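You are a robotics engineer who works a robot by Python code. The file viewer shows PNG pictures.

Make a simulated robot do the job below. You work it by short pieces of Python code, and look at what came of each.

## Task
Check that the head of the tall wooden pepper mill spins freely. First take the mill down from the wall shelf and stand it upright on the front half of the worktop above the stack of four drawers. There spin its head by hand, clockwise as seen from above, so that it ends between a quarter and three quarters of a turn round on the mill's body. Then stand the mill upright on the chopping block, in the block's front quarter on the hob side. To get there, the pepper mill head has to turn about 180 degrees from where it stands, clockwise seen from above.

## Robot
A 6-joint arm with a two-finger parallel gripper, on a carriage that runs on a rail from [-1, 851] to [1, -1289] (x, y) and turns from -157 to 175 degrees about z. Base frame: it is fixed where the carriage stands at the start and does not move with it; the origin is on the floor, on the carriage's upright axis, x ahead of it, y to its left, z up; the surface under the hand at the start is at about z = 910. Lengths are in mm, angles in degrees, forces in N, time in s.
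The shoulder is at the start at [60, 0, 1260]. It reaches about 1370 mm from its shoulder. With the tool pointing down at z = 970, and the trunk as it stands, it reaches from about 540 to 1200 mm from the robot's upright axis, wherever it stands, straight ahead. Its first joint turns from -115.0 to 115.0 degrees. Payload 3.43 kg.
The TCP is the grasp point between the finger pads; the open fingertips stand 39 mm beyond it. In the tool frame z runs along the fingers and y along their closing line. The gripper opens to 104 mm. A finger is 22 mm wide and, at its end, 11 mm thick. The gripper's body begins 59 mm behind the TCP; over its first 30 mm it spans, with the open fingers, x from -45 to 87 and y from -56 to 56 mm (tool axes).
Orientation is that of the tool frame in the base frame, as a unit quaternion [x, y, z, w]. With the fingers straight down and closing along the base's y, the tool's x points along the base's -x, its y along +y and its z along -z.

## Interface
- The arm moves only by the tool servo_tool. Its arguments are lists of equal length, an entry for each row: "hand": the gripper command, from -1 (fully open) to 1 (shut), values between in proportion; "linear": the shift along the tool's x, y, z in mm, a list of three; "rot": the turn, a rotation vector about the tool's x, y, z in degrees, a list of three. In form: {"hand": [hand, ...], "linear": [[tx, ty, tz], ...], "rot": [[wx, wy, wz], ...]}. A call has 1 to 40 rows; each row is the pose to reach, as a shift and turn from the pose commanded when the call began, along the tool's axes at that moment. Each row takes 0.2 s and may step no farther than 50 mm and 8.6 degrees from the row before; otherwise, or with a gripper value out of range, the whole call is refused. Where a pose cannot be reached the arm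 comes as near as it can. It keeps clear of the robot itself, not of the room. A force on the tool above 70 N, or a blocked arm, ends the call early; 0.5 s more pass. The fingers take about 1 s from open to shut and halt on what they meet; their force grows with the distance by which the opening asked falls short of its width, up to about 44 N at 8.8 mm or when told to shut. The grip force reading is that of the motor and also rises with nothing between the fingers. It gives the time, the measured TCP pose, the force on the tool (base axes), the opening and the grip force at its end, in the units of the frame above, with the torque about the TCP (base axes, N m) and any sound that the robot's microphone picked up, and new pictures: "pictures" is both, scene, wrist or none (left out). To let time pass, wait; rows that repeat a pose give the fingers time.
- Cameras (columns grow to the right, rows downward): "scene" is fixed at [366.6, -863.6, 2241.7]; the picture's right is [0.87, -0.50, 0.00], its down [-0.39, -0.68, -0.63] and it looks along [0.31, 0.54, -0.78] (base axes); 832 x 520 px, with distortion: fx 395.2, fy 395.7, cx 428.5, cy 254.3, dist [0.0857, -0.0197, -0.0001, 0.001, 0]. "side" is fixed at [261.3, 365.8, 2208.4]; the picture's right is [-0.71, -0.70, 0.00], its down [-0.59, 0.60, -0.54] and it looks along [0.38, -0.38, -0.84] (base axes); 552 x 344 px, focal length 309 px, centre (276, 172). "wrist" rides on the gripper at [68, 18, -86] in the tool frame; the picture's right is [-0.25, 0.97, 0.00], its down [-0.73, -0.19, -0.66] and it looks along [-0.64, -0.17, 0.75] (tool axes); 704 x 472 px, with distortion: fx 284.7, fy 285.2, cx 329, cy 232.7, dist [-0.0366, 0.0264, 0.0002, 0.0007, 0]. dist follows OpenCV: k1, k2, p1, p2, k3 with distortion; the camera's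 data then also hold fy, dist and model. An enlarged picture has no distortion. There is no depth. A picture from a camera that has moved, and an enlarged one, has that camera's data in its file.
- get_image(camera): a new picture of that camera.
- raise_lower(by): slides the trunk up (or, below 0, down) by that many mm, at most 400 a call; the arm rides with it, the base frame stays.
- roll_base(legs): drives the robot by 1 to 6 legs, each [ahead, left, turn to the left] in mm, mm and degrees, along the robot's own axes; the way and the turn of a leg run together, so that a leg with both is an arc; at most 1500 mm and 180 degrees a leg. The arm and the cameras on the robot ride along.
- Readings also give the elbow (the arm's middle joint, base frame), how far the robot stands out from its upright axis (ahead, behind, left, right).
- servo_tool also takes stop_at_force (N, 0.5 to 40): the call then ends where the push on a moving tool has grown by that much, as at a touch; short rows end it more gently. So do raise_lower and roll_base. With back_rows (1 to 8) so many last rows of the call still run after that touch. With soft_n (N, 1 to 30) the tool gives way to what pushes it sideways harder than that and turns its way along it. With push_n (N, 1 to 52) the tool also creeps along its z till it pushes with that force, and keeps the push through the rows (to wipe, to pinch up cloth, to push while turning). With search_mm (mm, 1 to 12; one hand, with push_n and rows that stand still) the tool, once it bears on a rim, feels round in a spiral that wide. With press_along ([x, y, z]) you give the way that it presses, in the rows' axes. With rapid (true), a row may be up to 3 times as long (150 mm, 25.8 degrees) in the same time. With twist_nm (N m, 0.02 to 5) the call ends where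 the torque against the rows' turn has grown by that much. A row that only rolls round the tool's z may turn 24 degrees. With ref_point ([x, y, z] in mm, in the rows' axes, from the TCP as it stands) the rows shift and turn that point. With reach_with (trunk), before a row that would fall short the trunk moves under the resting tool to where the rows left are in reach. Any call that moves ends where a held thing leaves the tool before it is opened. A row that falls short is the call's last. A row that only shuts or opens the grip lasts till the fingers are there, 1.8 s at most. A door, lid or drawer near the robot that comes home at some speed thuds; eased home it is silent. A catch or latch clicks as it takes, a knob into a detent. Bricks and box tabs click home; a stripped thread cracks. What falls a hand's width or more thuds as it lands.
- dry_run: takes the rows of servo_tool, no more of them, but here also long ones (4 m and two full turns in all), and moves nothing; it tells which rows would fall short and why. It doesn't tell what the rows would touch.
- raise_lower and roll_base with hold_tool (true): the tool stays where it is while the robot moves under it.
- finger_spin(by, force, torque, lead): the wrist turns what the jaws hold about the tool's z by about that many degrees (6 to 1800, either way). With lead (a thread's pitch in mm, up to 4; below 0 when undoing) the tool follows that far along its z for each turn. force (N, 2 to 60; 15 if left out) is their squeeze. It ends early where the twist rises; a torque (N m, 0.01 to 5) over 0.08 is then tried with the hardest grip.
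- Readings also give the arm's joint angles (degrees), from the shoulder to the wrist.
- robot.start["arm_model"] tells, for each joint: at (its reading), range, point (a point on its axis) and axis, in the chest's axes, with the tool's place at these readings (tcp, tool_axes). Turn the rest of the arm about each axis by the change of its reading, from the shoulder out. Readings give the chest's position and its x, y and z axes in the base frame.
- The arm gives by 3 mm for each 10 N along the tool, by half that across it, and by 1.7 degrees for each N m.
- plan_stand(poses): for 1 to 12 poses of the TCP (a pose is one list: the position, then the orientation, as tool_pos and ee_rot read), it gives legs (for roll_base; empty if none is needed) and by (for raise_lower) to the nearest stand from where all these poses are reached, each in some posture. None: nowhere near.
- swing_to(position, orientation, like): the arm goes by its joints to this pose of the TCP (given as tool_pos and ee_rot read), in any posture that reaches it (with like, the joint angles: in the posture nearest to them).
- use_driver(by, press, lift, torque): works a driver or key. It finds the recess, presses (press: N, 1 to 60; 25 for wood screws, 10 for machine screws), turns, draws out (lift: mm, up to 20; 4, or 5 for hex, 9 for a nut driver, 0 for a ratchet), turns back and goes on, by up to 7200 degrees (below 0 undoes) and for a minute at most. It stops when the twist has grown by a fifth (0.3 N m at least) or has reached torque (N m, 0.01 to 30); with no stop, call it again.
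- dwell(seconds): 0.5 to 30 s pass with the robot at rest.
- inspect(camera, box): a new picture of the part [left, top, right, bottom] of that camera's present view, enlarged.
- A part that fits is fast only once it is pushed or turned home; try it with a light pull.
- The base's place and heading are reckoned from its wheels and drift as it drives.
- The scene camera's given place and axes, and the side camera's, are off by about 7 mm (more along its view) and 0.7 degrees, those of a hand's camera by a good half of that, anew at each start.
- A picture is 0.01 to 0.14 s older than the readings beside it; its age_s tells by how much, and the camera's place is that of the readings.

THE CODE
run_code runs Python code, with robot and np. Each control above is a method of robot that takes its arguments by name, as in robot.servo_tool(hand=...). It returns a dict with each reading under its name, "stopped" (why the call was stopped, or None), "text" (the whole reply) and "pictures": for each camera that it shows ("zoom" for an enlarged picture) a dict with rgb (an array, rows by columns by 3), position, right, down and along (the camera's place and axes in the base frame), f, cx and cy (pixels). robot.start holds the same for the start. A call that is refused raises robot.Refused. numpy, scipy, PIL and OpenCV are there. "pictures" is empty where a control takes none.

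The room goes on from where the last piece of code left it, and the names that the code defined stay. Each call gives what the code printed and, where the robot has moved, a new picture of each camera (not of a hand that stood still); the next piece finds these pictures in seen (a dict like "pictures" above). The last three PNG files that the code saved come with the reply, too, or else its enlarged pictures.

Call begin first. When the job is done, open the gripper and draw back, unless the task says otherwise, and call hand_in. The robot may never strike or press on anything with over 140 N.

Request:
begin()

```text
The code runs in /workdir/runs/start0.
time_s: 0.0
tool_pos: [713.8, -63.2, 1719.8]
ee_rot: [0.0, 1.0, 0.0, -0.001]
wrist_force: [-0.5, 0.4, 0.7]
ft_torque: [0.02, 0.03, -0.01]
grip_width: 104.3
grasp_force: 0.1
joint angles: [5.5, 12.5, 0.0, 82.0, 0.0, 85.5, -5.5]
elbow: [252.9, -19.5, 1922.1]
trunk travel left (down, up): [-875.0, 115.0]
robot x, y, heading: [-0.7, -4.4, -0.2]
stands out: [759.0, 267.0, 1082.0, 1519.0]
chest position: [1.7, -0.3, 1261.2]
chest axes: [[1.0, 0.0, 0.0], [0.0, 1.0, 0.0], [0.0, 0.0, 1.0]]
at 0 s; pictures: scene, wrist, side
```

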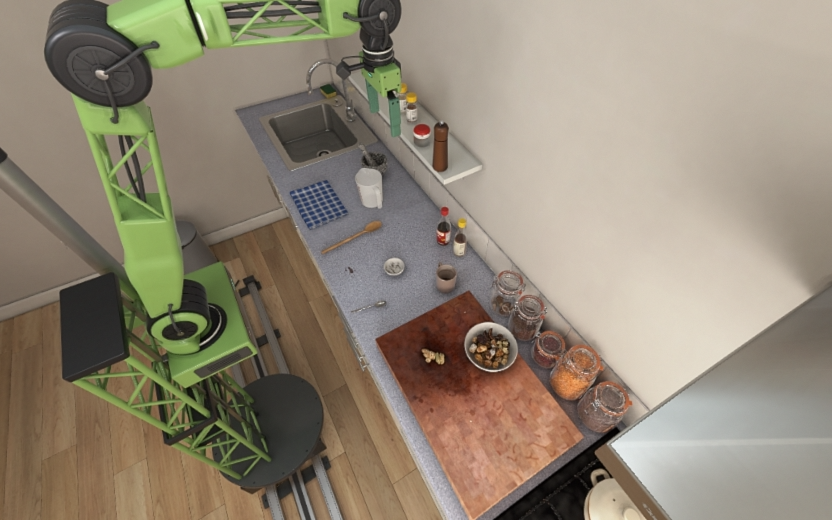

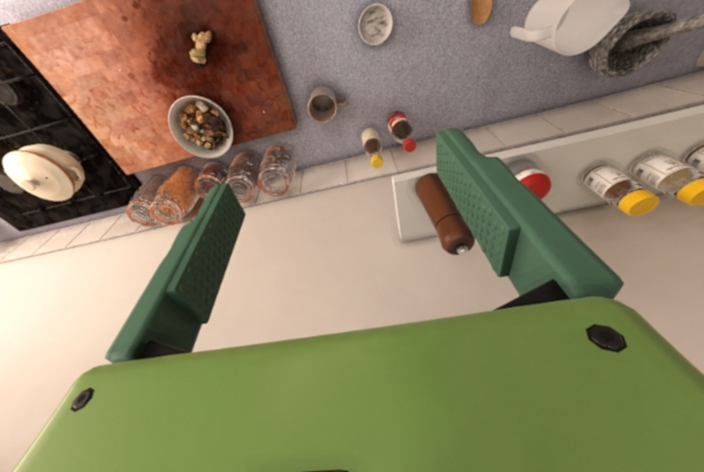

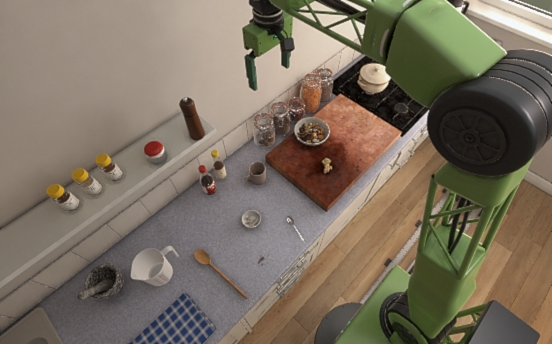

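```python
print(robot.start.keys())
for k,v in robot.start.items():
    if k not in('pictures',): print(k, v)
for c,p in robot.start['pictures'].items():
    print(c,{k:(v if k!='rgb' else v.shape) for k,v in p.items()})
r=robot.inspect(camera='scene',box=[380,80,500,200])
r=robot.inspect(camera='side',box=[150,210,380,344])
r=robot.inspect(camera='scene',box=[240,170,480,420])
```

```text
dict_keys(['stopped', 'text', 'time_s', 'tool_pos', 'ee_rot', 'wrist_force', 'ft_torque', 'grip_width', 'grasp_force', 'joint angles', 'elbow', 'trunk travel left (down, up)', 'robot x, y, heading', 'stands out', 'chest position', 'chest axes', 'pictures', 'arm_model'])
stopped None
text time_s: 0.0
tool_pos: [713.8, -63.2, 1719.8]
ee_rot: [0.0, 1.0, 0.0, -0.001]
wrist_force: [-0.5, 0.4, 0.7]
ft_torque: [0.02, 0.03, -0.01]
grip_width: 104.3
grasp_force: 0.1
joint angles: [5.5, 12.5, 0.0, 82.0, 0.0, 85.5, -5.5]
elbow: [252.9, -19.5, 1922.1]
trunk travel left (down, up): [-875.0, 115.0]
robot x, y, heading: [-0.7, -4.4, -0.2]
stands out: [759.0, 267.0, 1082.0, 1519.0]
chest position: [1.7, -0.3, 1261.2]
chest axes: [[1.0, 0.0, 0.0], [0.0, 1.0, 0.0], [0.0, 0.0, 1.0]]
time_s 0.0
tool_pos [713.8, -63.2, 1719.8]
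ee_rot [0.0, 1.0, 0.0, -0.001]
wrist_force [-0.5, 0.4, 0.7]
ft_torque [0.02, 0.03, -0.01]
grip_width 104.3
grasp_force 0.1
joint angles [5.5, 12.5, 0.0, 82.0, 0.0, 85.5, -5.5]
elbow [252.9, -19.5, 1922.1]
trunk travel left (down, up) [-875.0, 115.0]
robot x, y, heading [-0.7, -4.4, -0.2]
stands out [759.0, 267.0, 1082.0, 1519.0]
chest position [1.7, -0.3, 1261.2]
chest axes [[1.0, 0.0, 0.0], [0.0, 1.0, 0.0], [0.0, 0.0, 1.0]]
arm_model {'at': [5.52, 12.49, 0.0, 81.97, 0.0, 85.54, -5.52], 'range': [[-112.0, 112.0], [-18.0, 155.0], [0.0, 0.0], [2.0, 147.0], [-164.0, 164.0], [-115.0, 115.0], [-172.0, 172.0]], 'point': [[60.0, 0.0, -100.0], [60.0, 0.0, 0.0], [104.6, -4.3, 202.1], [253.6, -18.7, 663.6], [403.3, -33.2, 698.4], [713.7, -63.2, 674.1], [713.7, -63.2, 604.1]], 'axis': [[0.0, 0.0, -1.0], [0.0962, 0.9954, 0.0], [0.0, 0.0, 0.0], [0.0962, 0.9954, 0.0], [0.9923, -0.0959, -0.0779], [0.0962, 0.9954, 0.0], [-0.0001, 0.0, -1.0]], 'slides': [False, False, False, False, False, False, False], 'tcp': [713.7, -63.2, 459.6], 'tool_axes': [[-1.0, 0.0, 0.0001], [0.0, 1.0, 0.0], [-0.0001, 0.0, -1.0]]}
scene {'position': array([ 366.6, -863.6, 2241.7]), 'right': array([ 0.8673, -0.4977,  0.    ]), 'down': array([-0.3881, -0.6763, -0.6261]), 'along': array([ 0.3116,  0.543 , -0.7797]), 'f': 395.2, 'cx': 428.5, 'cy': 254.3, 'fy': 395.7, 'dist': array([ 0.0857, -0.0197, -0.0001,  0.001 ,  0.    ]), 'model': 'radial', 'age_s': 0.088, 'rgb': (520, 832, 3)}
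wrist {'position': array([ 646.4,  -43.9, 1805.1]), 'right': array([2.532e-01, 9.674e-01, 2.000e-04]), 'down': array([ 0.7285, -0.1908,  0.658 ]), 'along': array([ 0.6365, -0.1666, -0.7531]), 'f': 284.7, 'cx': 329.0, 'cy': 232.7, 'fy': 285.2, 'dist': array([-0.0366,  0.0264,  0.0002,  0.0007,  0.    ]), 'model': 'radial', 'age_s': 0.09, 'rgb': (472, 704, 3)}
side {'position': array([ 261.3,  365.8, 2208.4]), 'right': array([-0.712 , -0.7021,  0.    ]), 'down': array([-0.593 ,  0.6013, -0.5355]), 'along': array([ 0.376 , -0.3813, -0.8445]), 'f': 309.0, 'cx': 276.0, 'cy': 172.0, 'age_s': 0.077, 'rgb': (344, 552, 3)}
at 0 s; pictures: 002_zoom.png, 003_zoom.png, 004_zoom.png
```

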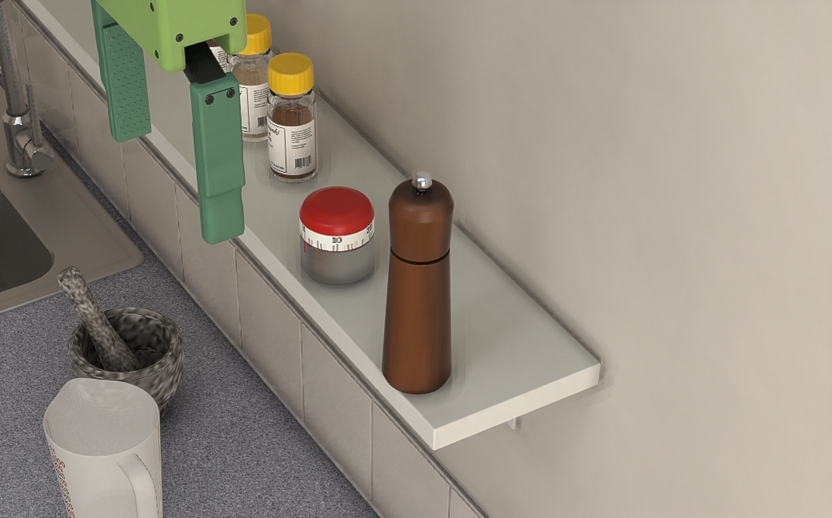

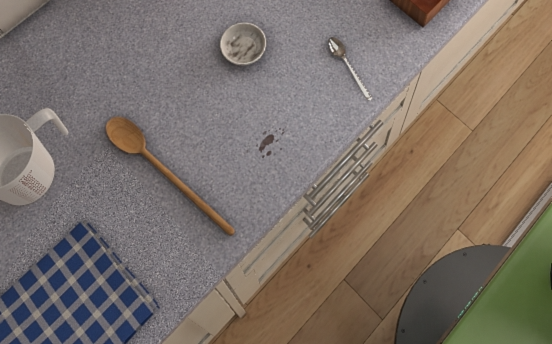

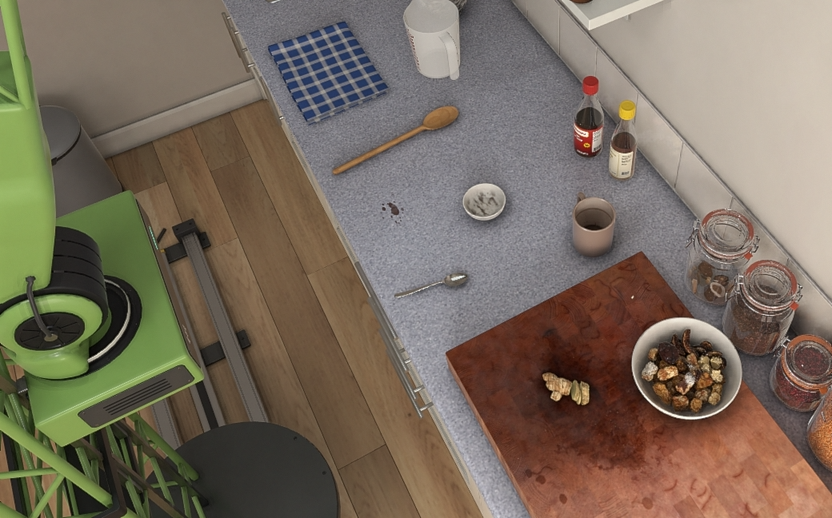

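```python
import cv2
from scipy.spatial.transform import Rotation as R
from PIL import Image
def ray(p,u,v):
    f=p['f']; fy=p.get('fy',f)
    if p.get('dist') is not None and np.any(p.get('dist')):
        K=np.array([[f,0,p['cx']],[0,fy,p['cy']],[0,0,1.]])
        x,y=cv2.undistortPoints(np.array([[[u,v]]],float),K,np.array(p['dist'],float))[0,0]
    else:
        x,y=(u-p['cx'])/f,(v-p['cy'])/fy
    d=np.array(p['along'])+x*np.array(p['right'])+y*np.array(p['down'])
    return np.array(p['position'],float),d/np.linalg.norm(d)
def onz(p,u,v,z):
    o,d=ray(p,u,v); return o+d*(z-o[2])/d[2]
def onx(p,u,v,x):
    o,d=ray(p,u,v); return o+d*(x-o[0])/d[0]
def tri(*obs):
    A=np.zeros((3,3));b=np.zeros(3);rs=[]
    for p,u,v in obs:
        o,d=ray(p,u,v);M=np.eye(3)-np.outer(d,d);A+=M;b+=M@o;rs.append((o,M))
    X=np.linalg.solve(A,b)
    return X,[round(float(np.linalg.norm(M@(X-o))),1) for o,M in rs]
def proj(p,X):
    X=np.atleast_2d(np.array(X,float))-p['position']
    c=np.stack([X@p['right'],X@p['down'],X@p['along']],1)
    K=np.array([[p['f'],0,p['cx']],[0,p.get('fy',p['f']),p['cy']],[0,0,1.]])
    d=np.array(p['dist'],float) if p.get('dist') is not None else np.zeros(5)
    return cv2.projectPoints(c,np.zeros(3),np.zeros(3),K,d)[0][:,0]
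np.set_printoptions(precision=1,suppress=True)
S0=robot.start['pictures']
zA=robot.inspect(camera='scene',box=[380,80,500,200])['pictures']['zoom']
zB=robot.inspect(camera='side',box=[140,80,240,160])['pictures']['zoom']
zC=robot.inspect(camera='wrist',box=[380,150,560,280])['pictures']['zoom']
print({k:(v if k!='rgb' else v.shape) for k,v in zA.items()})
```

```text
{'position': array([ 366.6, -863.6, 2241.7]), 'right': array([ 0.9, -0.5,  0. ]), 'down': array([-0.4, -0.7, -0.6]), 'along': array([ 0.3,  0.5, -0.8]), 'f': 1745.1, 'cx': 365.7, 'cy': 756.8, 'age_s': 0.088, 'rgb': (518, 832, 3)}
at 0 s; pictures: 005_zoom.png, 006_zoom.png, 007_zoom.png
```

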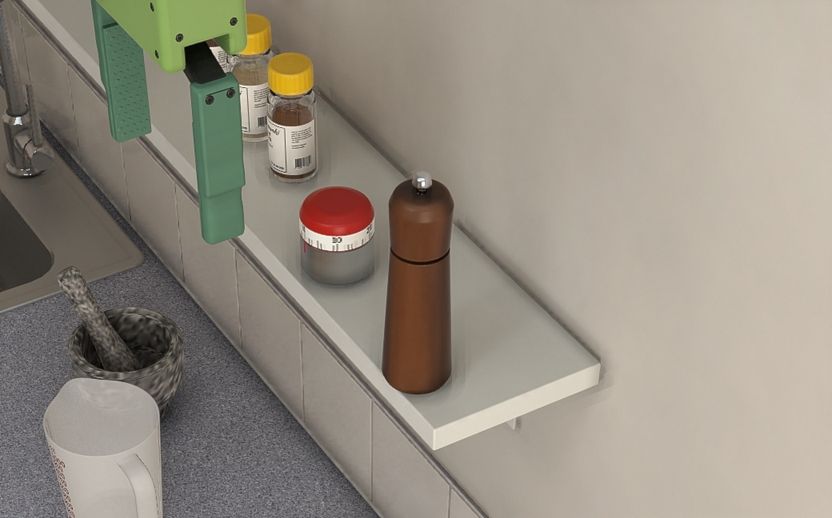

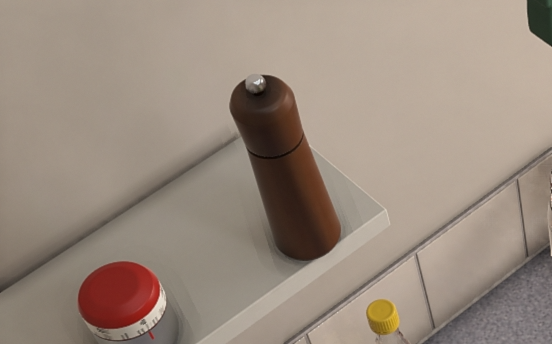

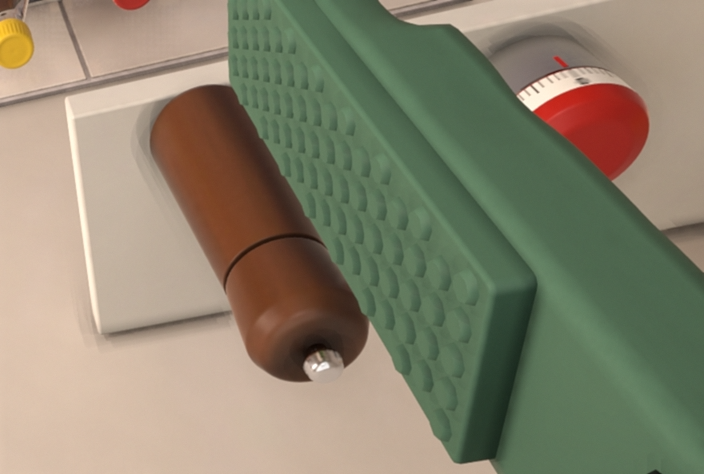

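```python
print('knob',tri((zA,422,180),(zB,256,84),(zC,324,366)))
print('knob',tri((zA,422,180),(zB,256,84)))
print('shelf corner top',tri((zA,434,431),(zB,385,209),(zC,72,118)))
print('shelf back corner top',tri((zA,600,360),(zC,102,334)))
print('timer top',tri((zA,337,205),(zB,120,290)))
s=S0['scene'];sd=S0['side'];w=S0['wrist']
print('small bowl',tri((s,394,266),(sd,251,218),(w,375,22)))
print('block corner front-left',tri((s,376,339),(sd,328,204)))
print('block corner back-left',tri((s,470,291),(sd,265,154),(w,296,126)))
print('block corner back-hob',tri((s,583,436),(sd,340,95),(w,126,175)))
print('stain',tri((s,349,270),(sd,262,260)))
for n,(u,v) in dict(spoonend=(322,252),spoonbowl=(372,227),teasp1=(352,311),teasp2=(382,303),bowl=(394,268),stain=(349,270),edge1=(315,265),edge2=(440,516),mug=(446,285),wall=(494,270)).items(): print(n,onz(s,u,v,910))
```

```text
knob (array([ 947.5,   64.9, 1532.1]), [1.8, 4.1, 5.4])
knob (array([ 946. ,   67.2, 1530.4]), [1.3, 1.3])
shelf corner top (array([ 927.1,    2. , 1359.2]), [3.5, 3.7, 7.1])
shelf back corner top (array([1076. ,    0.7, 1368.7]), [1.7, 1.7])
timer top (array([ 958.3,  216.8, 1418.7]), [2.1, 2.1])
small bowl (array([731.6,  47.9, 955.3]), [3.6, 2.2, 5.3])
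block corner front-left (array([ 524.1, -226.2,  989.8]), [0.9, 0.9])
block corner back-left (array([ 918. , -219.1,  983.8]), [1.4, 4.0, 5.0])
block corner back-hob (array([ 919.8, -803.6,  983.9]), [2.4, 9.3, 7.5])
stain (array([566.3, 137.9, 934.2]), [0.9, 0.9])
spoonend [506.2 303.8 910. ]
spoonbowl [754.5 330.7 910. ]
teasp1 [503.  -32.3 910. ]
teasp2 [618.6 -57.7 910. ]
bowl [736.3  72.  910. ]
stain [569.  156.2 910. ]
edge1 [456.2 251.4 910. ]
edge2 [ 464.6 -755.7  910. ]
mug [ 880.9 -110.2  910. ]
wall [1094.2 -145.2  910. ]
at 0 s; pictures: none, as the robot has not moved
```

```python
zD=robot.inspect(camera='side',box=[250,225,350,315])['pictures']['zoom']
zE=robot.inspect(camera='scene',box=[290,250,410,400])['pictures']['zoom']
zF=robot.inspect(camera='side',box=[200,150,450,344])['pictures']['zoom']
```

```text
at 0 s; pictures: 008_zoom.png, 009_zoom.png, 010_zoom.png
```

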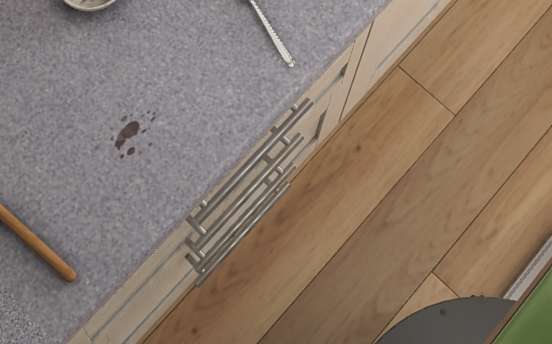

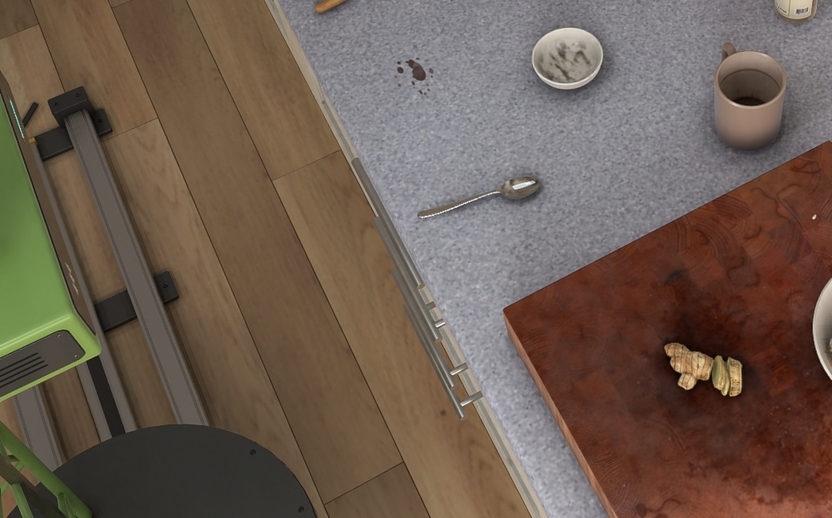

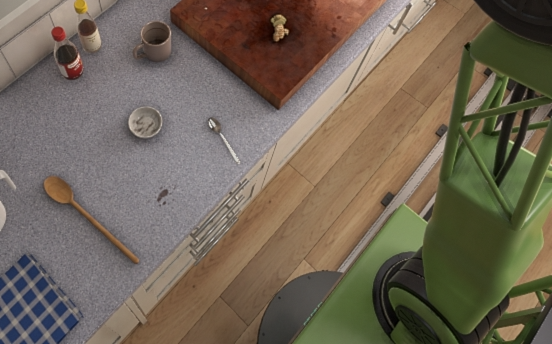

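```python
print(tri((zD,190,224),(zE,355,159)))
print(tri((zD,311,100),(zE,438,330)))
print(tri((zD,289,184),(zE,463,417)))
for uv in [(190,224),(311,100),(375,20),(80,330)]: print(onx(zD,*uv,440), onx(zD,*uv,470), onz(zD,*uv,860))
last=robot.start
def state(r=None):
    r=r or last
    return np.array(r['tool_pos'],float),R.from_quat(r['ee_rot'])
def brief(r):
    print('t',r['time_s'],'pos',r['tool_pos'],'q',r['ee_rot'],'F',r['wrist_force'],'T',r['ft_torque'],'w',r['grip_width'],'gf',r['grasp_force'],'J',r['joint angles'],'stopped',r['stopped'])
cmdP,cmdR=state()
cmdR=R.from_quat([0,1,0,0])
HAND=-1
def rows_to(P,Rm,step=40,astep=6,minrows=1,P0=None,R0=None,ease=True):
    P0=cmdP if P0 is None else P0; R0=cmdR if R0 is None else R0
    d=R0.inv().apply(np.array(P,float)-P0); rv=(R0.inv()*Rm).as_rotvec(degrees=True)
    k=1.5 if ease else 1
    n=max(minrows,int(np.ceil(k*np.linalg.norm(d)/step)),int(np.ceil(k*np.linalg.norm(rv)/astep)))
    ts=np.arange(1,n+1)/n
    if ease: ts=3*ts**2-2*ts**3
    return [(d*t).tolist() for t in ts],[(rv*t).tolist() for t in ts]
def dry(P,Rm):
    d=cmdR.inv().apply(np.array(P,float)-cmdP); rv=(cmdR.inv()*Rm).as_rotvec(degrees=True)
    ts=np.arange(1,11)/10
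    r=robot.dry_run(hand=[HAND]*10,linear=[(d*t).tolist() for t in ts],rot=[(rv*t).tolist() for t in ts])
    print(r['text']); return r
def goto(P,Rm=None,hand=None,step=40,astep=6,minrows=1,ease=True,quiet=False,**kw):
    global cmdP,cmdR,last,HAND
    Rm=cmdR if Rm is None else Rm
    if hand is not None: HAND=hand
    P=np.array(P,float)
    lin,rot=rows_to(P,Rm,step,astep,minrows,ease=ease)
    if len(lin)>40:
        midP=(cmdP+P)/2; midR=cmdR*R.from_rotvec((cmdR.inv()*Rm).as_rotvec()/2)
        r=goto(midP,midR,None,step,astep,1,ease,True,**{k:v for k,v in kw.items() if k!='pictures'})
        if r['stopped']: brief(r); return r
        return goto(P,Rm,None,step,astep,1,ease,quiet,**kw)
    r=robot.servo_tool(hand=[HAND]*len(lin),linear=lin,rot=rot,**kw)
    last=r
    mp,mr=state(r)
    if r['stopped'] or np.linalg.norm(mp-P)>6: cmdP,cmdR=mp,mr; print('!!',r['text'])
    else: cmdP,cmdR=P,Rm
    if not quiet: brief(r)
    return r
DOWN=R.from_quat([0,1,0,0])
def ori(yaw=0,pitch=0):
    # pitch>0: fingers lean to point toward +x (after yaw)
    return R.from_euler('z',yaw,degrees=True)*R.from_euler('y',-pitch,degrees=True)*DOWN
print(ori(0,45).as_matrix())
```

```text
(array([473.2, 140.1, 810.6]), [1.3, 1.3])
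(array([477.8, -85.6, 744.3]), [3.7, 3.7])
(array([471. , -62.4, 437.4]), [3.4, 3.4])
[ 440.   176.8 1037.2] [470.  145.1 840.5] [467.  148.2 860. ]
[ 440.    -0.3 1020.4] [470.  -61.8 821. ] [464.1 -49.8 860. ]
[ 440.   -90.7 1076.5] [ 470.  -167.4  886.5] [ 474.2 -178.1  860. ]
[ 440.   315.6 1076.5] [470.  307.2 886.5] [474.2 306.  860. ]
[[-0.7  0.   0.7]
 [ 0.   1.   0. ]
 [-0.7  0.  -0.7]]
at 0 s; pictures: none, as the robot has not moved
```

```python
dry([800,66,1490],ori(0,45))
r=goto([800,66,1490],ori(0,45),pictures='both')
W1=r['pictures']['wrist']
print(proj(W1,[[947,66,1532],[947,66,1360]]))
```

```text
every row is in reach
t 3.0 pos [801.6, 65.7, 1490.9] q [0.001, 0.924, 0.0, 0.383] F [-0.3, 0.2, -0.4] T [-0.01, -0.05, -0.05] w 104.3 gf 0.0 J [-6.4, 14.7, 0.0, 117.4, -54.8, 5.4, 59.3] stopped None
[[366.  283.5]
 [330.4 100.3]]
at 3 s; pictures: scene, wrist, side
```

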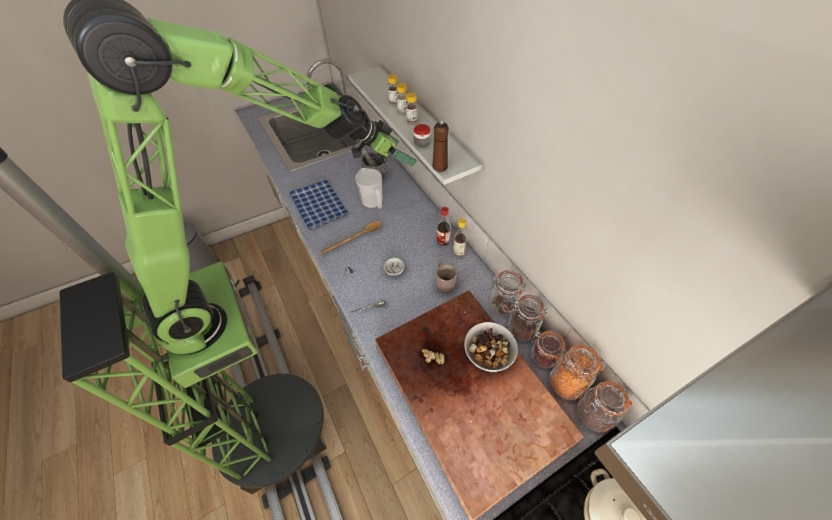

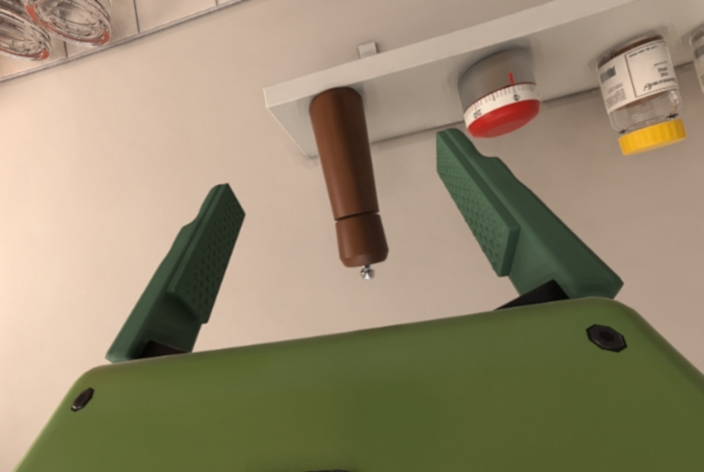

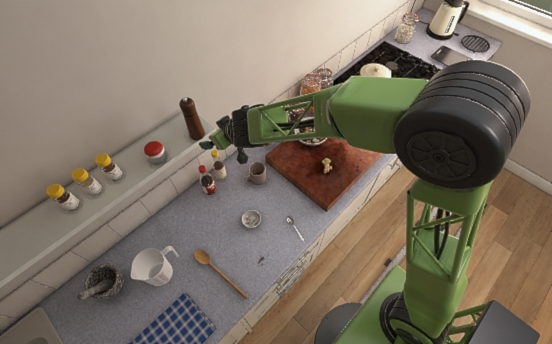

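```python
z1=robot.inspect(camera='wrist',box=[250,70,450,290])['pictures']['zoom']
z2=robot.inspect(camera='wrist',box=[310,195,420,285])['pictures']['zoom']
print(z1['rgb'].shape,z2['rgb'].shape)
```

```text
(474, 704, 3) (474, 704, 3)
at 3 s; pictures: 014_zoom.png, 015_zoom.png
```

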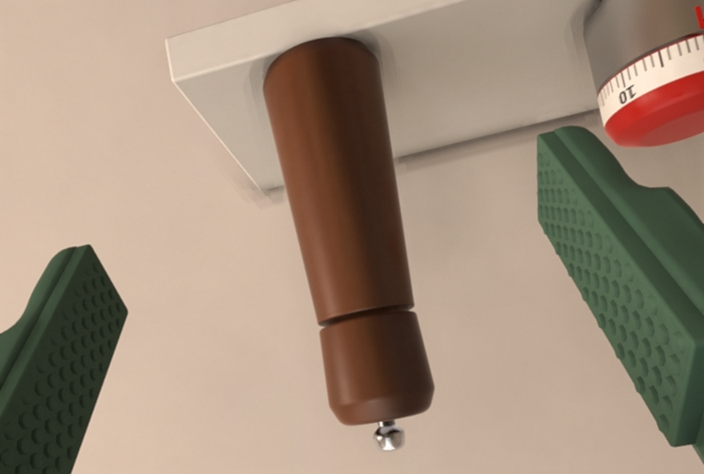

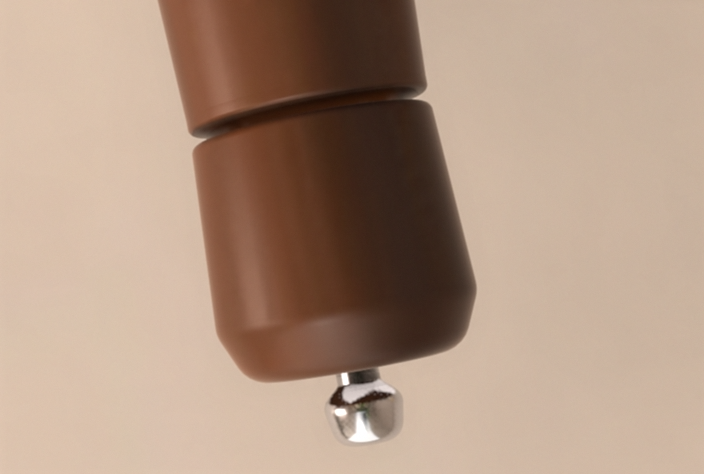

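```python
K,e=tri((zC,324,366),(z2,365,412)); print('knob wrist-only',K,e)
print(tri((zC,324,366),(z2,365,412),(zA,422,180),(zB,256,84)))
print('shelf corner',tri((zC,72,118),(z1,172,80)), tri((zC,66,99),(z1,166,39)))
print('shelf back',tri((zC,102,334),(z1,262,190)))
def axdist(p,u,v,c):
    o,d=ray(p,u,v); t=((c[0]-o[0])*d[0]+(c[1]-o[1])*d[1])/(d[0]**2+d[1]**2); X=o+t*d
    s=(d[0]*(c[1]-o[1])-d[1]*(c[0]-o[0]))/np.hypot(d[0],d[1])
    return round(-s,1),round(X[2],1)
for n,p,uv in [('seam body L',z2,(188,130)),('seam body R',z2,(427,85)),('head low L',z2,(193,152)),('head low R',z2,(432,104)),('head wide L',z2,(217,335)),('head wide R',z2,(477,292)),('head top L',z2,(243,374)),('head top R',z2,(464,340)),('knobtop',z2,(368,446)),('base L',z1,(263,85)),('base R',z1,(380,62)),('midL',z1,(290,200)),('midR',z1,(397,185))]:
    print(n,axdist(p,*uv,K))
im=z1['rgb'].astype(np.float32)
g=im.sum(2); hp=cv2.GaussianBlur(g,(0,0),1.2)/cv2.GaussianBlur(g,(0,0),8)
out=np.clip((hp-1)*2500+128,0,255).astype(np.uint8)
Image.fromarray(cv2.resize(out[:,200:500],None,fx=2,fy=2)).save('hp.png')
```

```text
knob wrist-only [ 963.2   67.1 1524.5] [1.0, 1.0]
(array([ 950.9,   66.9, 1527.6]), [6.6, 4.1, 4.2, 3.2])
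shelf corner (array([ 942.8,    3.2, 1349.8]), [1.8, 1.8]) (array([ 943.5,    3.5, 1329.7]), [1.8, 1.8])
shelf back (array([1096.2,    4.4, 1352. ]), [1.8, 1.8])
seam body L (np.float64(-20.8), np.float64(1469.2))
seam body R (np.float64(23.0), np.float64(1469.7))
head low L (np.float64(-20.6), np.float64(1473.3))
head low R (np.float64(23.2), np.float64(1473.2))
head wide L (np.float64(-22.5), np.float64(1506.6))
head wide R (np.float64(24.3), np.float64(1507.5))
head top L (np.float64(-19.2), np.float64(1514.3))
head top R (np.float64(20.5), np.float64(1515.4))
knobtop (np.float64(0.3), np.float64(1530.9))
base L (np.float64(-25.1), np.float64(1355.6))
base R (np.float64(29.4), np.float64(1358.5))
midL (np.float64(-22.6), np.float64(1411.5))
midR (np.float64(25.9), np.float64(1415.6))
at 3 s; pictures: hp.png
```

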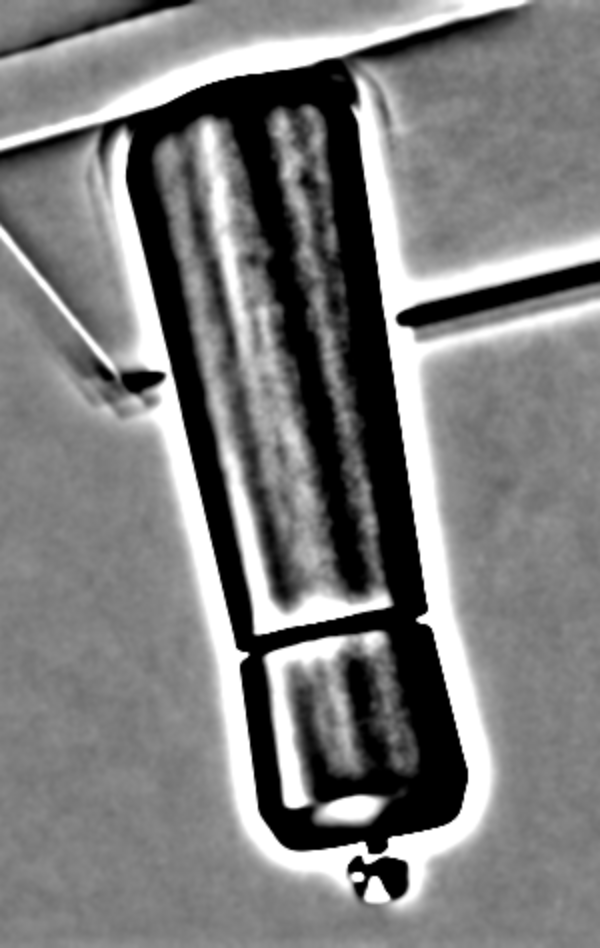

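```python
r=goto([820,66,1620],ori(0,10),pictures='wrist')
W2=r['pictures']['wrist']
uv=proj(W2,K)[0]; print(uv)
z3=robot.inspect(camera='wrist',box=[int(uv[0]-70),int(uv[1]-70),int(uv[0]+70),int(uv[1]+25)])['pictures']['zoom']
r=goto([960,67,1600],ori(0,0),pictures='both')
W3=r['pictures']['wrist']
uv=proj(W3,K)[0]; print(uv)
z4=robot.inspect(camera='wrist',box=[int(uv[0]-90),int(uv[1]-80),int(uv[0]+90),int(uv[1]+50)])['pictures']['zoom']
print(proj(z3,K),proj(z4,K))
```

```text
t 5.3 pos [820.0, 65.0, 1619.6] q [0.001, 0.996, 0.002, 0.087] F [1.3, 0.6, -0.3] T [0.01, -0.02, 0.03] w 104.3 gf 0.1 J [-5.1, 18.9, 0.0, 85.2, -0.7, 66.0, 5.3] stopped None
[360.6 241.2]
t 7.0 pos [960.7, 66.5, 1598.2] q [-0.001, 1.0, -0.002, 0.001] F [0.5, -0.7, -0.2] T [0.0, -0.01, 0.0] w 104.3 gf 0.1 J [-4.3, 35.7, 0.0, 57.6, -0.2, 86.6, 4.2] stopped None
[329.7 146.6]
[[354.3 349.9]] [[354.9 295.2]]
at 7 s; pictures: scene, wrist, side, 017_zoom.png, 019_zoom.png
```

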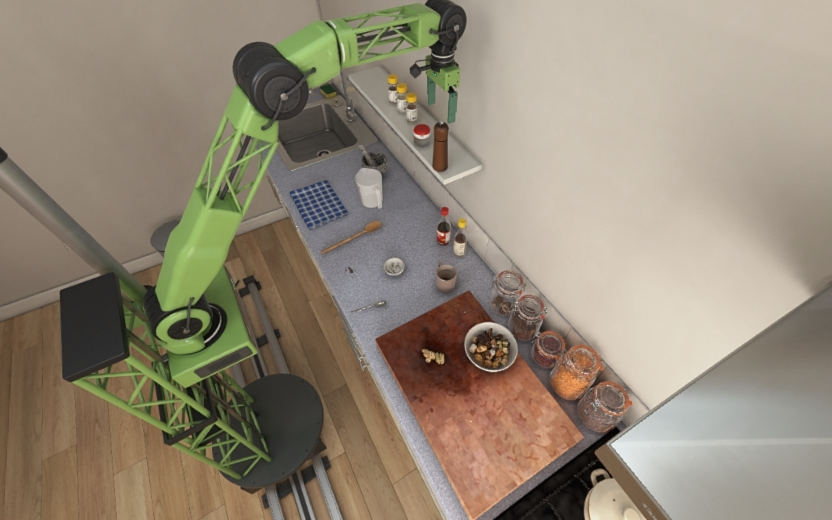

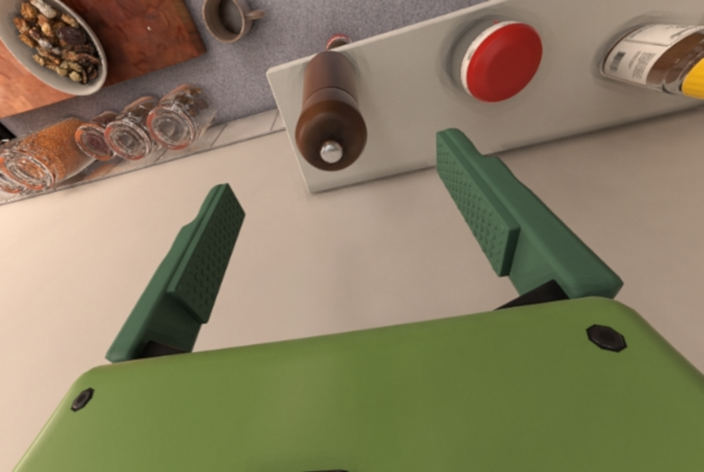

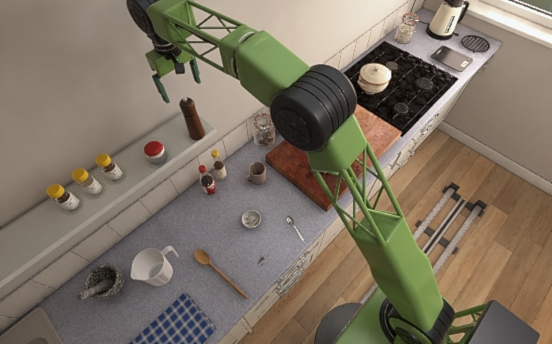

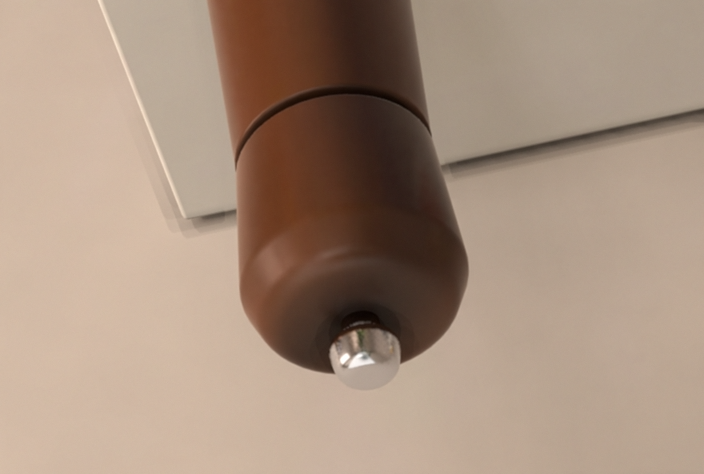

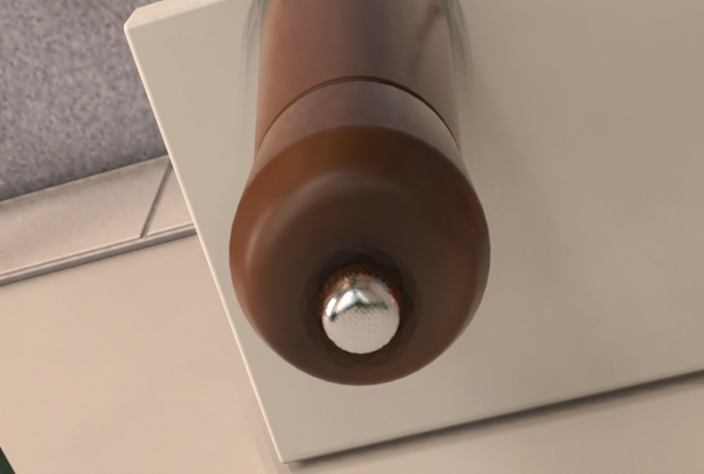

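```python
print(tri((zC,324,366),(z2,365,412),(z3,365,357),(z4,361,314)))
def zoomat(X,hw=60,hh=40):
    p=last['pictures']['wrist']; uv=proj(p,X)[0]
    return robot.inspect(camera='wrist',box=[int(uv[0]-hw),int(uv[1]-hh),int(uv[0]+hw),int(uv[1]+hh)])['pictures']['zoom']
r=goto([960,67,1600],ori(80,0),astep=8,pictures='wrist'); W4=r['pictures']['wrist']; z5=zoomat(K,90,65)
r=goto([960,67,1600],ori(-80,0),astep=8,pictures='wrist'); W5=r['pictures']['wrist']; z6=zoomat(K,90,65)
print(proj(z5,K),proj(z6,K))
```

```text
(array([ 965.8,   67.6, 1524.2]), [2.1, 0.9, 1.2, 1.0])
t 10.5 pos [960.3, 67.0, 1598.6] q [-0.642, 0.766, 0.0, -0.001] F [0.1, 0.3, 0.0] T [0.02, -0.03, 0.02] w 104.3 gf 0.1 J [-4.3, 35.8, 0.0, 57.4, 0.0, 86.9, -75.7] stopped None
t 16.7 pos [960.3, 66.1, 1599.2] q [0.642, 0.767, -0.001, -0.002] F [0.4, -0.9, -0.1] T [0.01, 0.0, 0.0] w 104.3 gf 0.1 J [-4.2, 35.8, 0.0, 57.3, 0.1, 87.1, 84.0] stopped None
[[355.3 240.9]] [[352.9 242.1]]
at 17 s; pictures: scene, wrist, side, 022_zoom.png, 024_zoom.png
```

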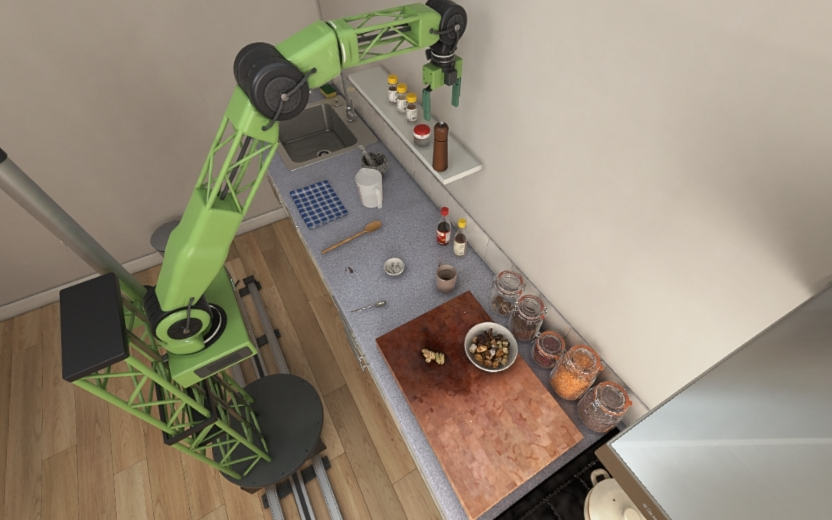

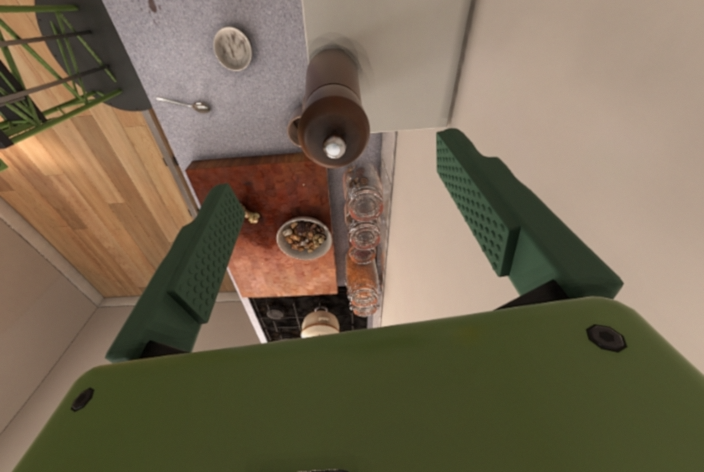

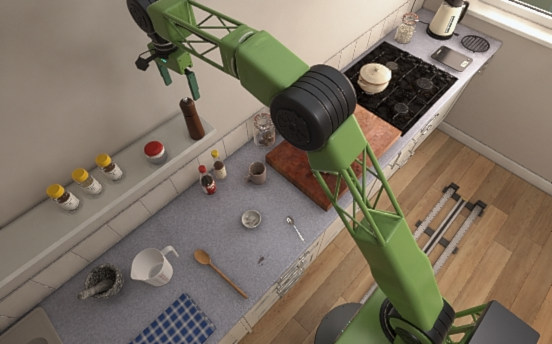

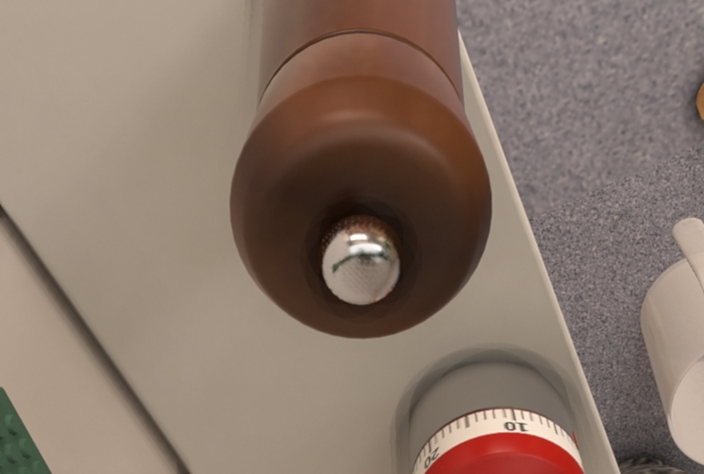

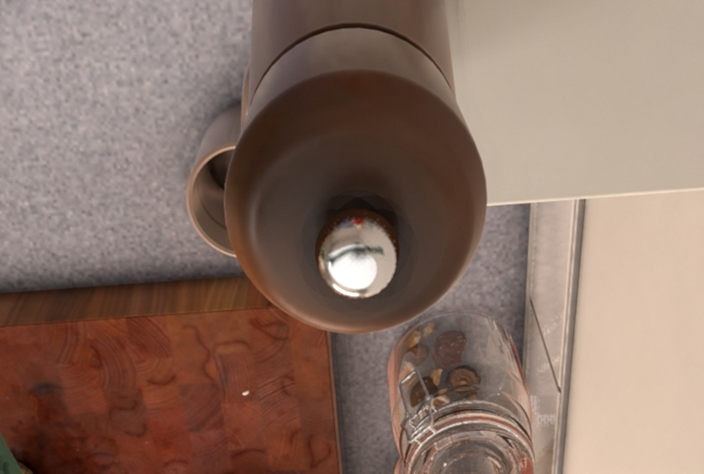

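```python
print(tri((z4,361,314),(z5,361,260),(z6,357,254)))
tp,tr=state()
for uv in [(437,133),(437,172),(503,275),(519,228),(227,183),(245,212),(205,323),(167,291)]:
    o,d=ray(W5,*uv); o=tr.inv().apply(o-tp); d=tr.inv().apply(d); y=52 if uv[0]>330 else -52
    print(uv,o+d*(y-o[1])/d[1])
r=goto([963.2,67,1600],ori(0,0),astep=8)
r=goto([963.2,67,1530],step=20,stop_at_force=6,pictures='both')
```

```text
(array([ 963.3,   67.9, 1530.8]), [0.3, 0.8, 0.5])
(437, 133) [10.6 52.  34.3]
(437, 172) [-9.6 52.  35.3]
(503, 275) [ -5.7  52.  -32.5]
(519, 228) [ 14.9  52.  -34.7]
(227, 183) [  7.9 -52.   40.7]
(245, 212) [-12.7 -52.   42.3]
(205, 323) [-12.8 -52.  -28. ]
(167, 291) [  9.8 -52.  -29.7]
t 20.4 pos [963.2, 68.2, 1597.7] q [0.001, 1.0, -0.001, -0.001] F [-0.1, -0.3, -0.3] T [0.01, 0.02, 0.01] w 104.3 gf 0.0 J [-4.3, 36.2, 0.0, 56.6, -0.1, 87.3, 4.3] stopped None
t 23.6 pos [963.2, 66.5, 1530.8] q [0.001, 1.0, -0.001, 0.0] F [-0.1, 0.6, 0.7] T [-0.01, -0.01, 0.0] w 104.3 gf 0.2 J [-4.3, 36.3, 0.0, 65.0, -0.1, 78.8, 4.3] stopped None
at 24 s; pictures: scene, wrist, side
```

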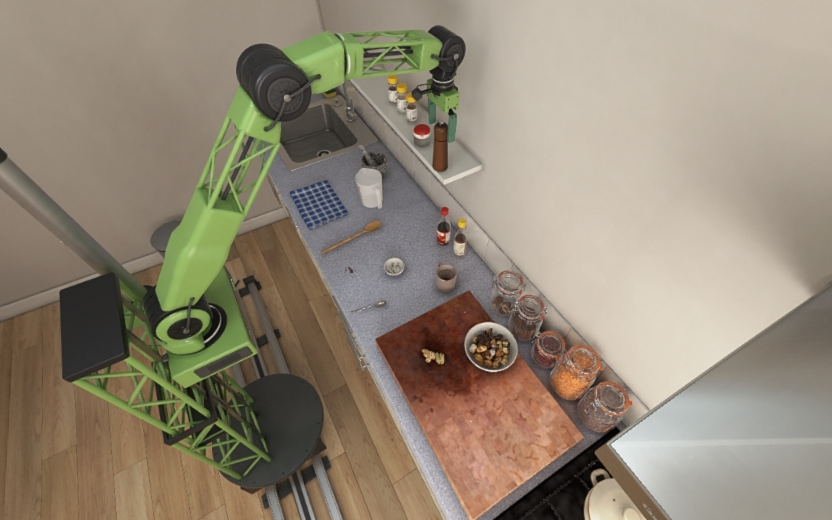

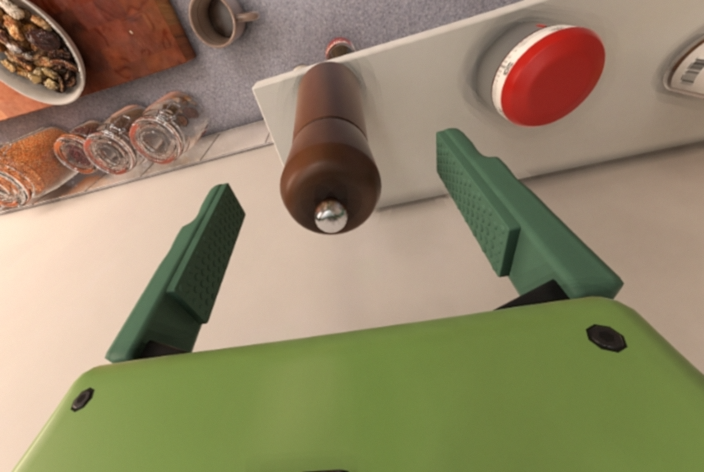

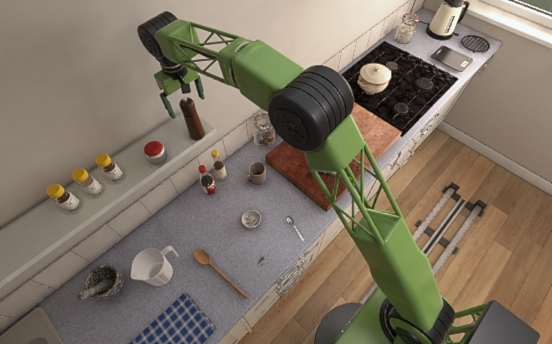

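```python
r=goto([963.2,67.3,1486],step=15,stop_at_force=5)
def grip(vals,**kw):
    global HAND,last
    r=robot.servo_tool(hand=list(vals),linear=[[0,0,0]]*len(vals),rot=[[0,0,0]]*len(vals),**kw)
    HAND=vals[-1]; last=r; brief(r); return r
def hw(w): return 1-2*w/104.
if not r['stopped']:
    grip([hw(x) for x in (80,65,58,54)])
    r=grip([hw(x) for x in (50,46,42,38,36,36,36)],pictures='both')
```

```text
t 25.9 pos [963.2, 68.3, 1487.1] q [0.001, 1.0, -0.001, -0.001] F [-0.5, -0.2, 0.9] T [0.0, -0.01, 0.02] w 104.3 gf 0.1 J [-4.3, 36.9, 0.0, 69.3, -0.1, 73.9, 4.3] stopped None
t 27.0 pos [963.0, 68.3, 1487.2] q [0.001, 1.0, -0.001, -0.001] F [0.7, -0.2, 0.3] T [0.02, 0.01, -0.01] w 53.6 gf 0.9 J [-4.3, 36.9, 0.0, 69.3, -0.1, 73.9, 4.3] stopped None
t 28.8 pos [963.1, 68.5, 1486.9] q [0.001, 1.0, -0.002, -0.001] F [0.8, -0.4, -0.3] T [0.0, -0.01, 0.01] w 47.6 gf 42.9 J [-4.3, 36.9, 0.0, 69.3, -0.2, 73.9, 4.3] stopped None
at 29 s; pictures: scene, wrist, side
```

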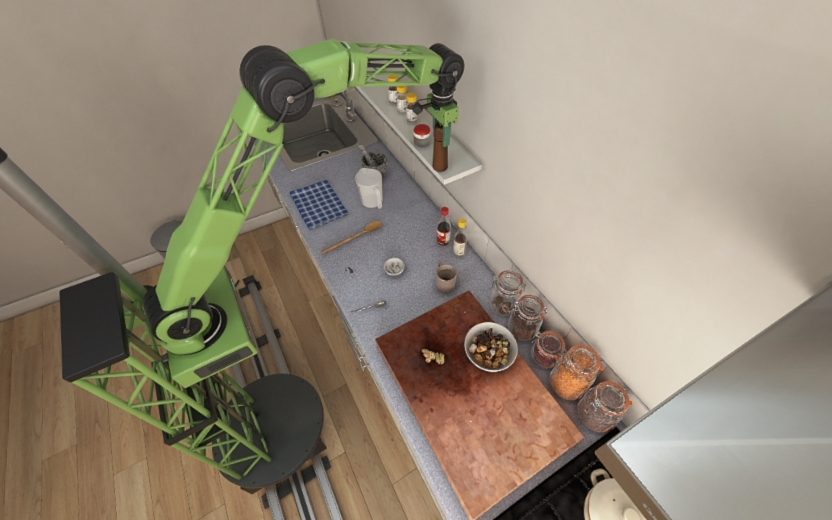

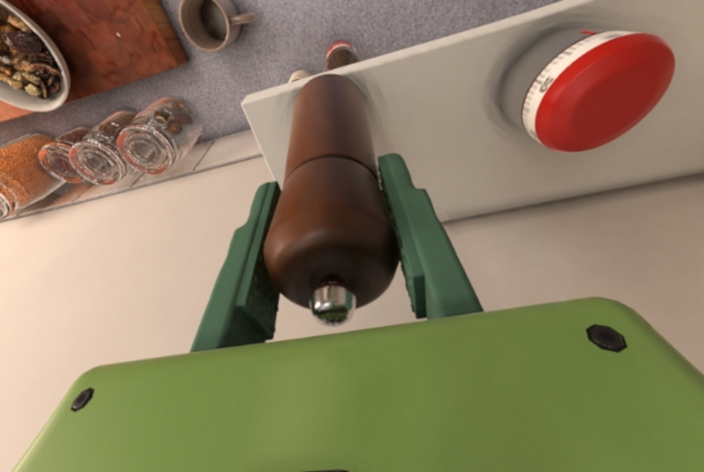

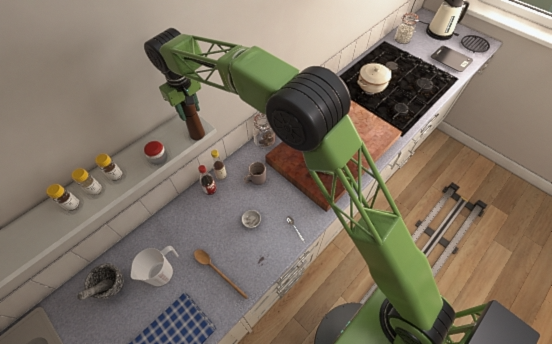

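```python
F0=robot.dwell(seconds=1)['wrist_force']; print(F0)
r=goto([963.2,67.3,1515],step=10)
d=robot.dwell(seconds=1); print(d['wrist_force'],d['ft_torque'])
r=goto([740,60,1515],step=30,pictures='both')
dry([600,55,1045],ori(0,0))
```

```text
[-0.5, -0.2, 0.1]
t 31.3 pos [962.1, 66.9, 1515.2] q [0.001, 1.0, -0.002, 0.0] F [0.6, -0.2, -1.5] T [-0.03, -0.01, 0.0] w 47.6 gf 42.5 J [-4.3, 36.5, 0.0, 66.5, -0.2, 77.1, 4.3] stopped None
[-0.2, 0.3, -1.9] [-0.03, -0.02, -0.01]
t 35.1 pos [741.0, 60.3, 1514.4] q [0.001, 1.0, -0.002, -0.001] F [-0.1, 0.0, -2.2] T [0.01, 0.01, -0.01] w 47.6 gf 42.4 J [-5.1, 17.7, 0.0, 100.1, -0.2, 62.2, 5.1] stopped None
every row is in reach
at 35 s; pictures: scene, wrist, side
```

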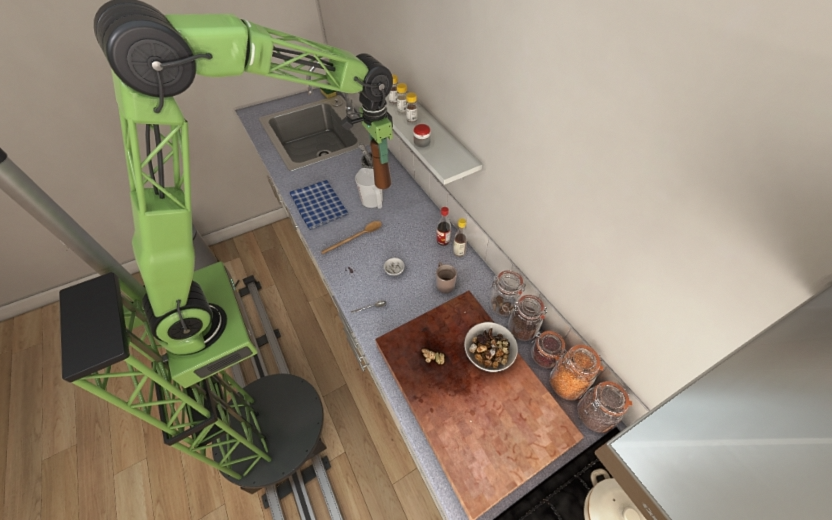

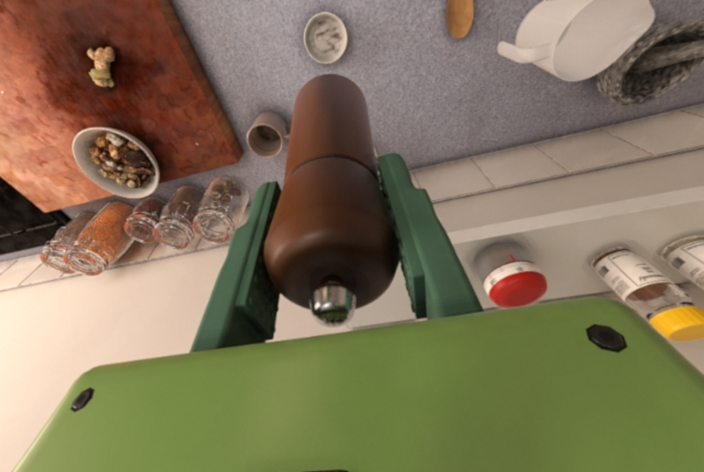

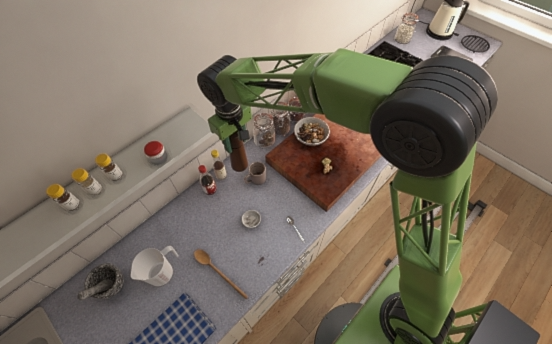

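```python
for n,uv in dict(stain=(152,5),tsp1=(156,98),tsp2=(208,107),bowl=(232,47),edge=(118,35),edge2=(173,152),blockFL=(187,165),blockBL=(326,153)).items(): print(n,onz(W5,*uv,910),onz(W5,*uv,970))
r=goto([620,55,1300],step=35)
r=goto([610,55,1110],step=30,pictures='both')
```

```text
stain [582.9 138.2 910. ] [612.6 138.1 970. ]
tsp1 [501.  -41.9 910. ] [537. -28. 970.]
tsp2 [628.  -74.9 910. ] [654.2 -58.5 970. ]
bowl [731.2  51.3 910. ] [749.4  58.  970. ]
edge [479.8  93.1 910. ] [517.4  96.5 970. ]
edge2 [ 480.4 -189.5  910. ] [ 518.  -164.2  970. ]
blockFL [ 504.8 -233.6  910. ] [ 540.5 -204.9  970. ]
blockBL [ 927.2 -229.1  910. ] [ 930.3 -200.8  970. ]
t 37.5 pos [620.2, 54.4, 1300.6] q [0.001, 1.0, -0.002, -0.001] F [0.4, -0.7, -2.0] T [0.02, -0.02, 0.0] w 47.6 gf 42.4 J [-5.7, 21.0, 0.0, 128.7, -0.3, 30.4, 6.0] stopped None
t 40.0 pos [608.7, 55.7, 1109.4] q [0.001, 1.0, -0.002, -0.001] F [-0.1, -0.8, -1.2] T [0.01, -0.01, 0.0] w 47.6 gf 42.6 J [-5.8, 37.8, 0.0, 136.4, -1.7, 5.8, 7.4] stopped None
at 40 s; pictures: scene, wrist, side
```

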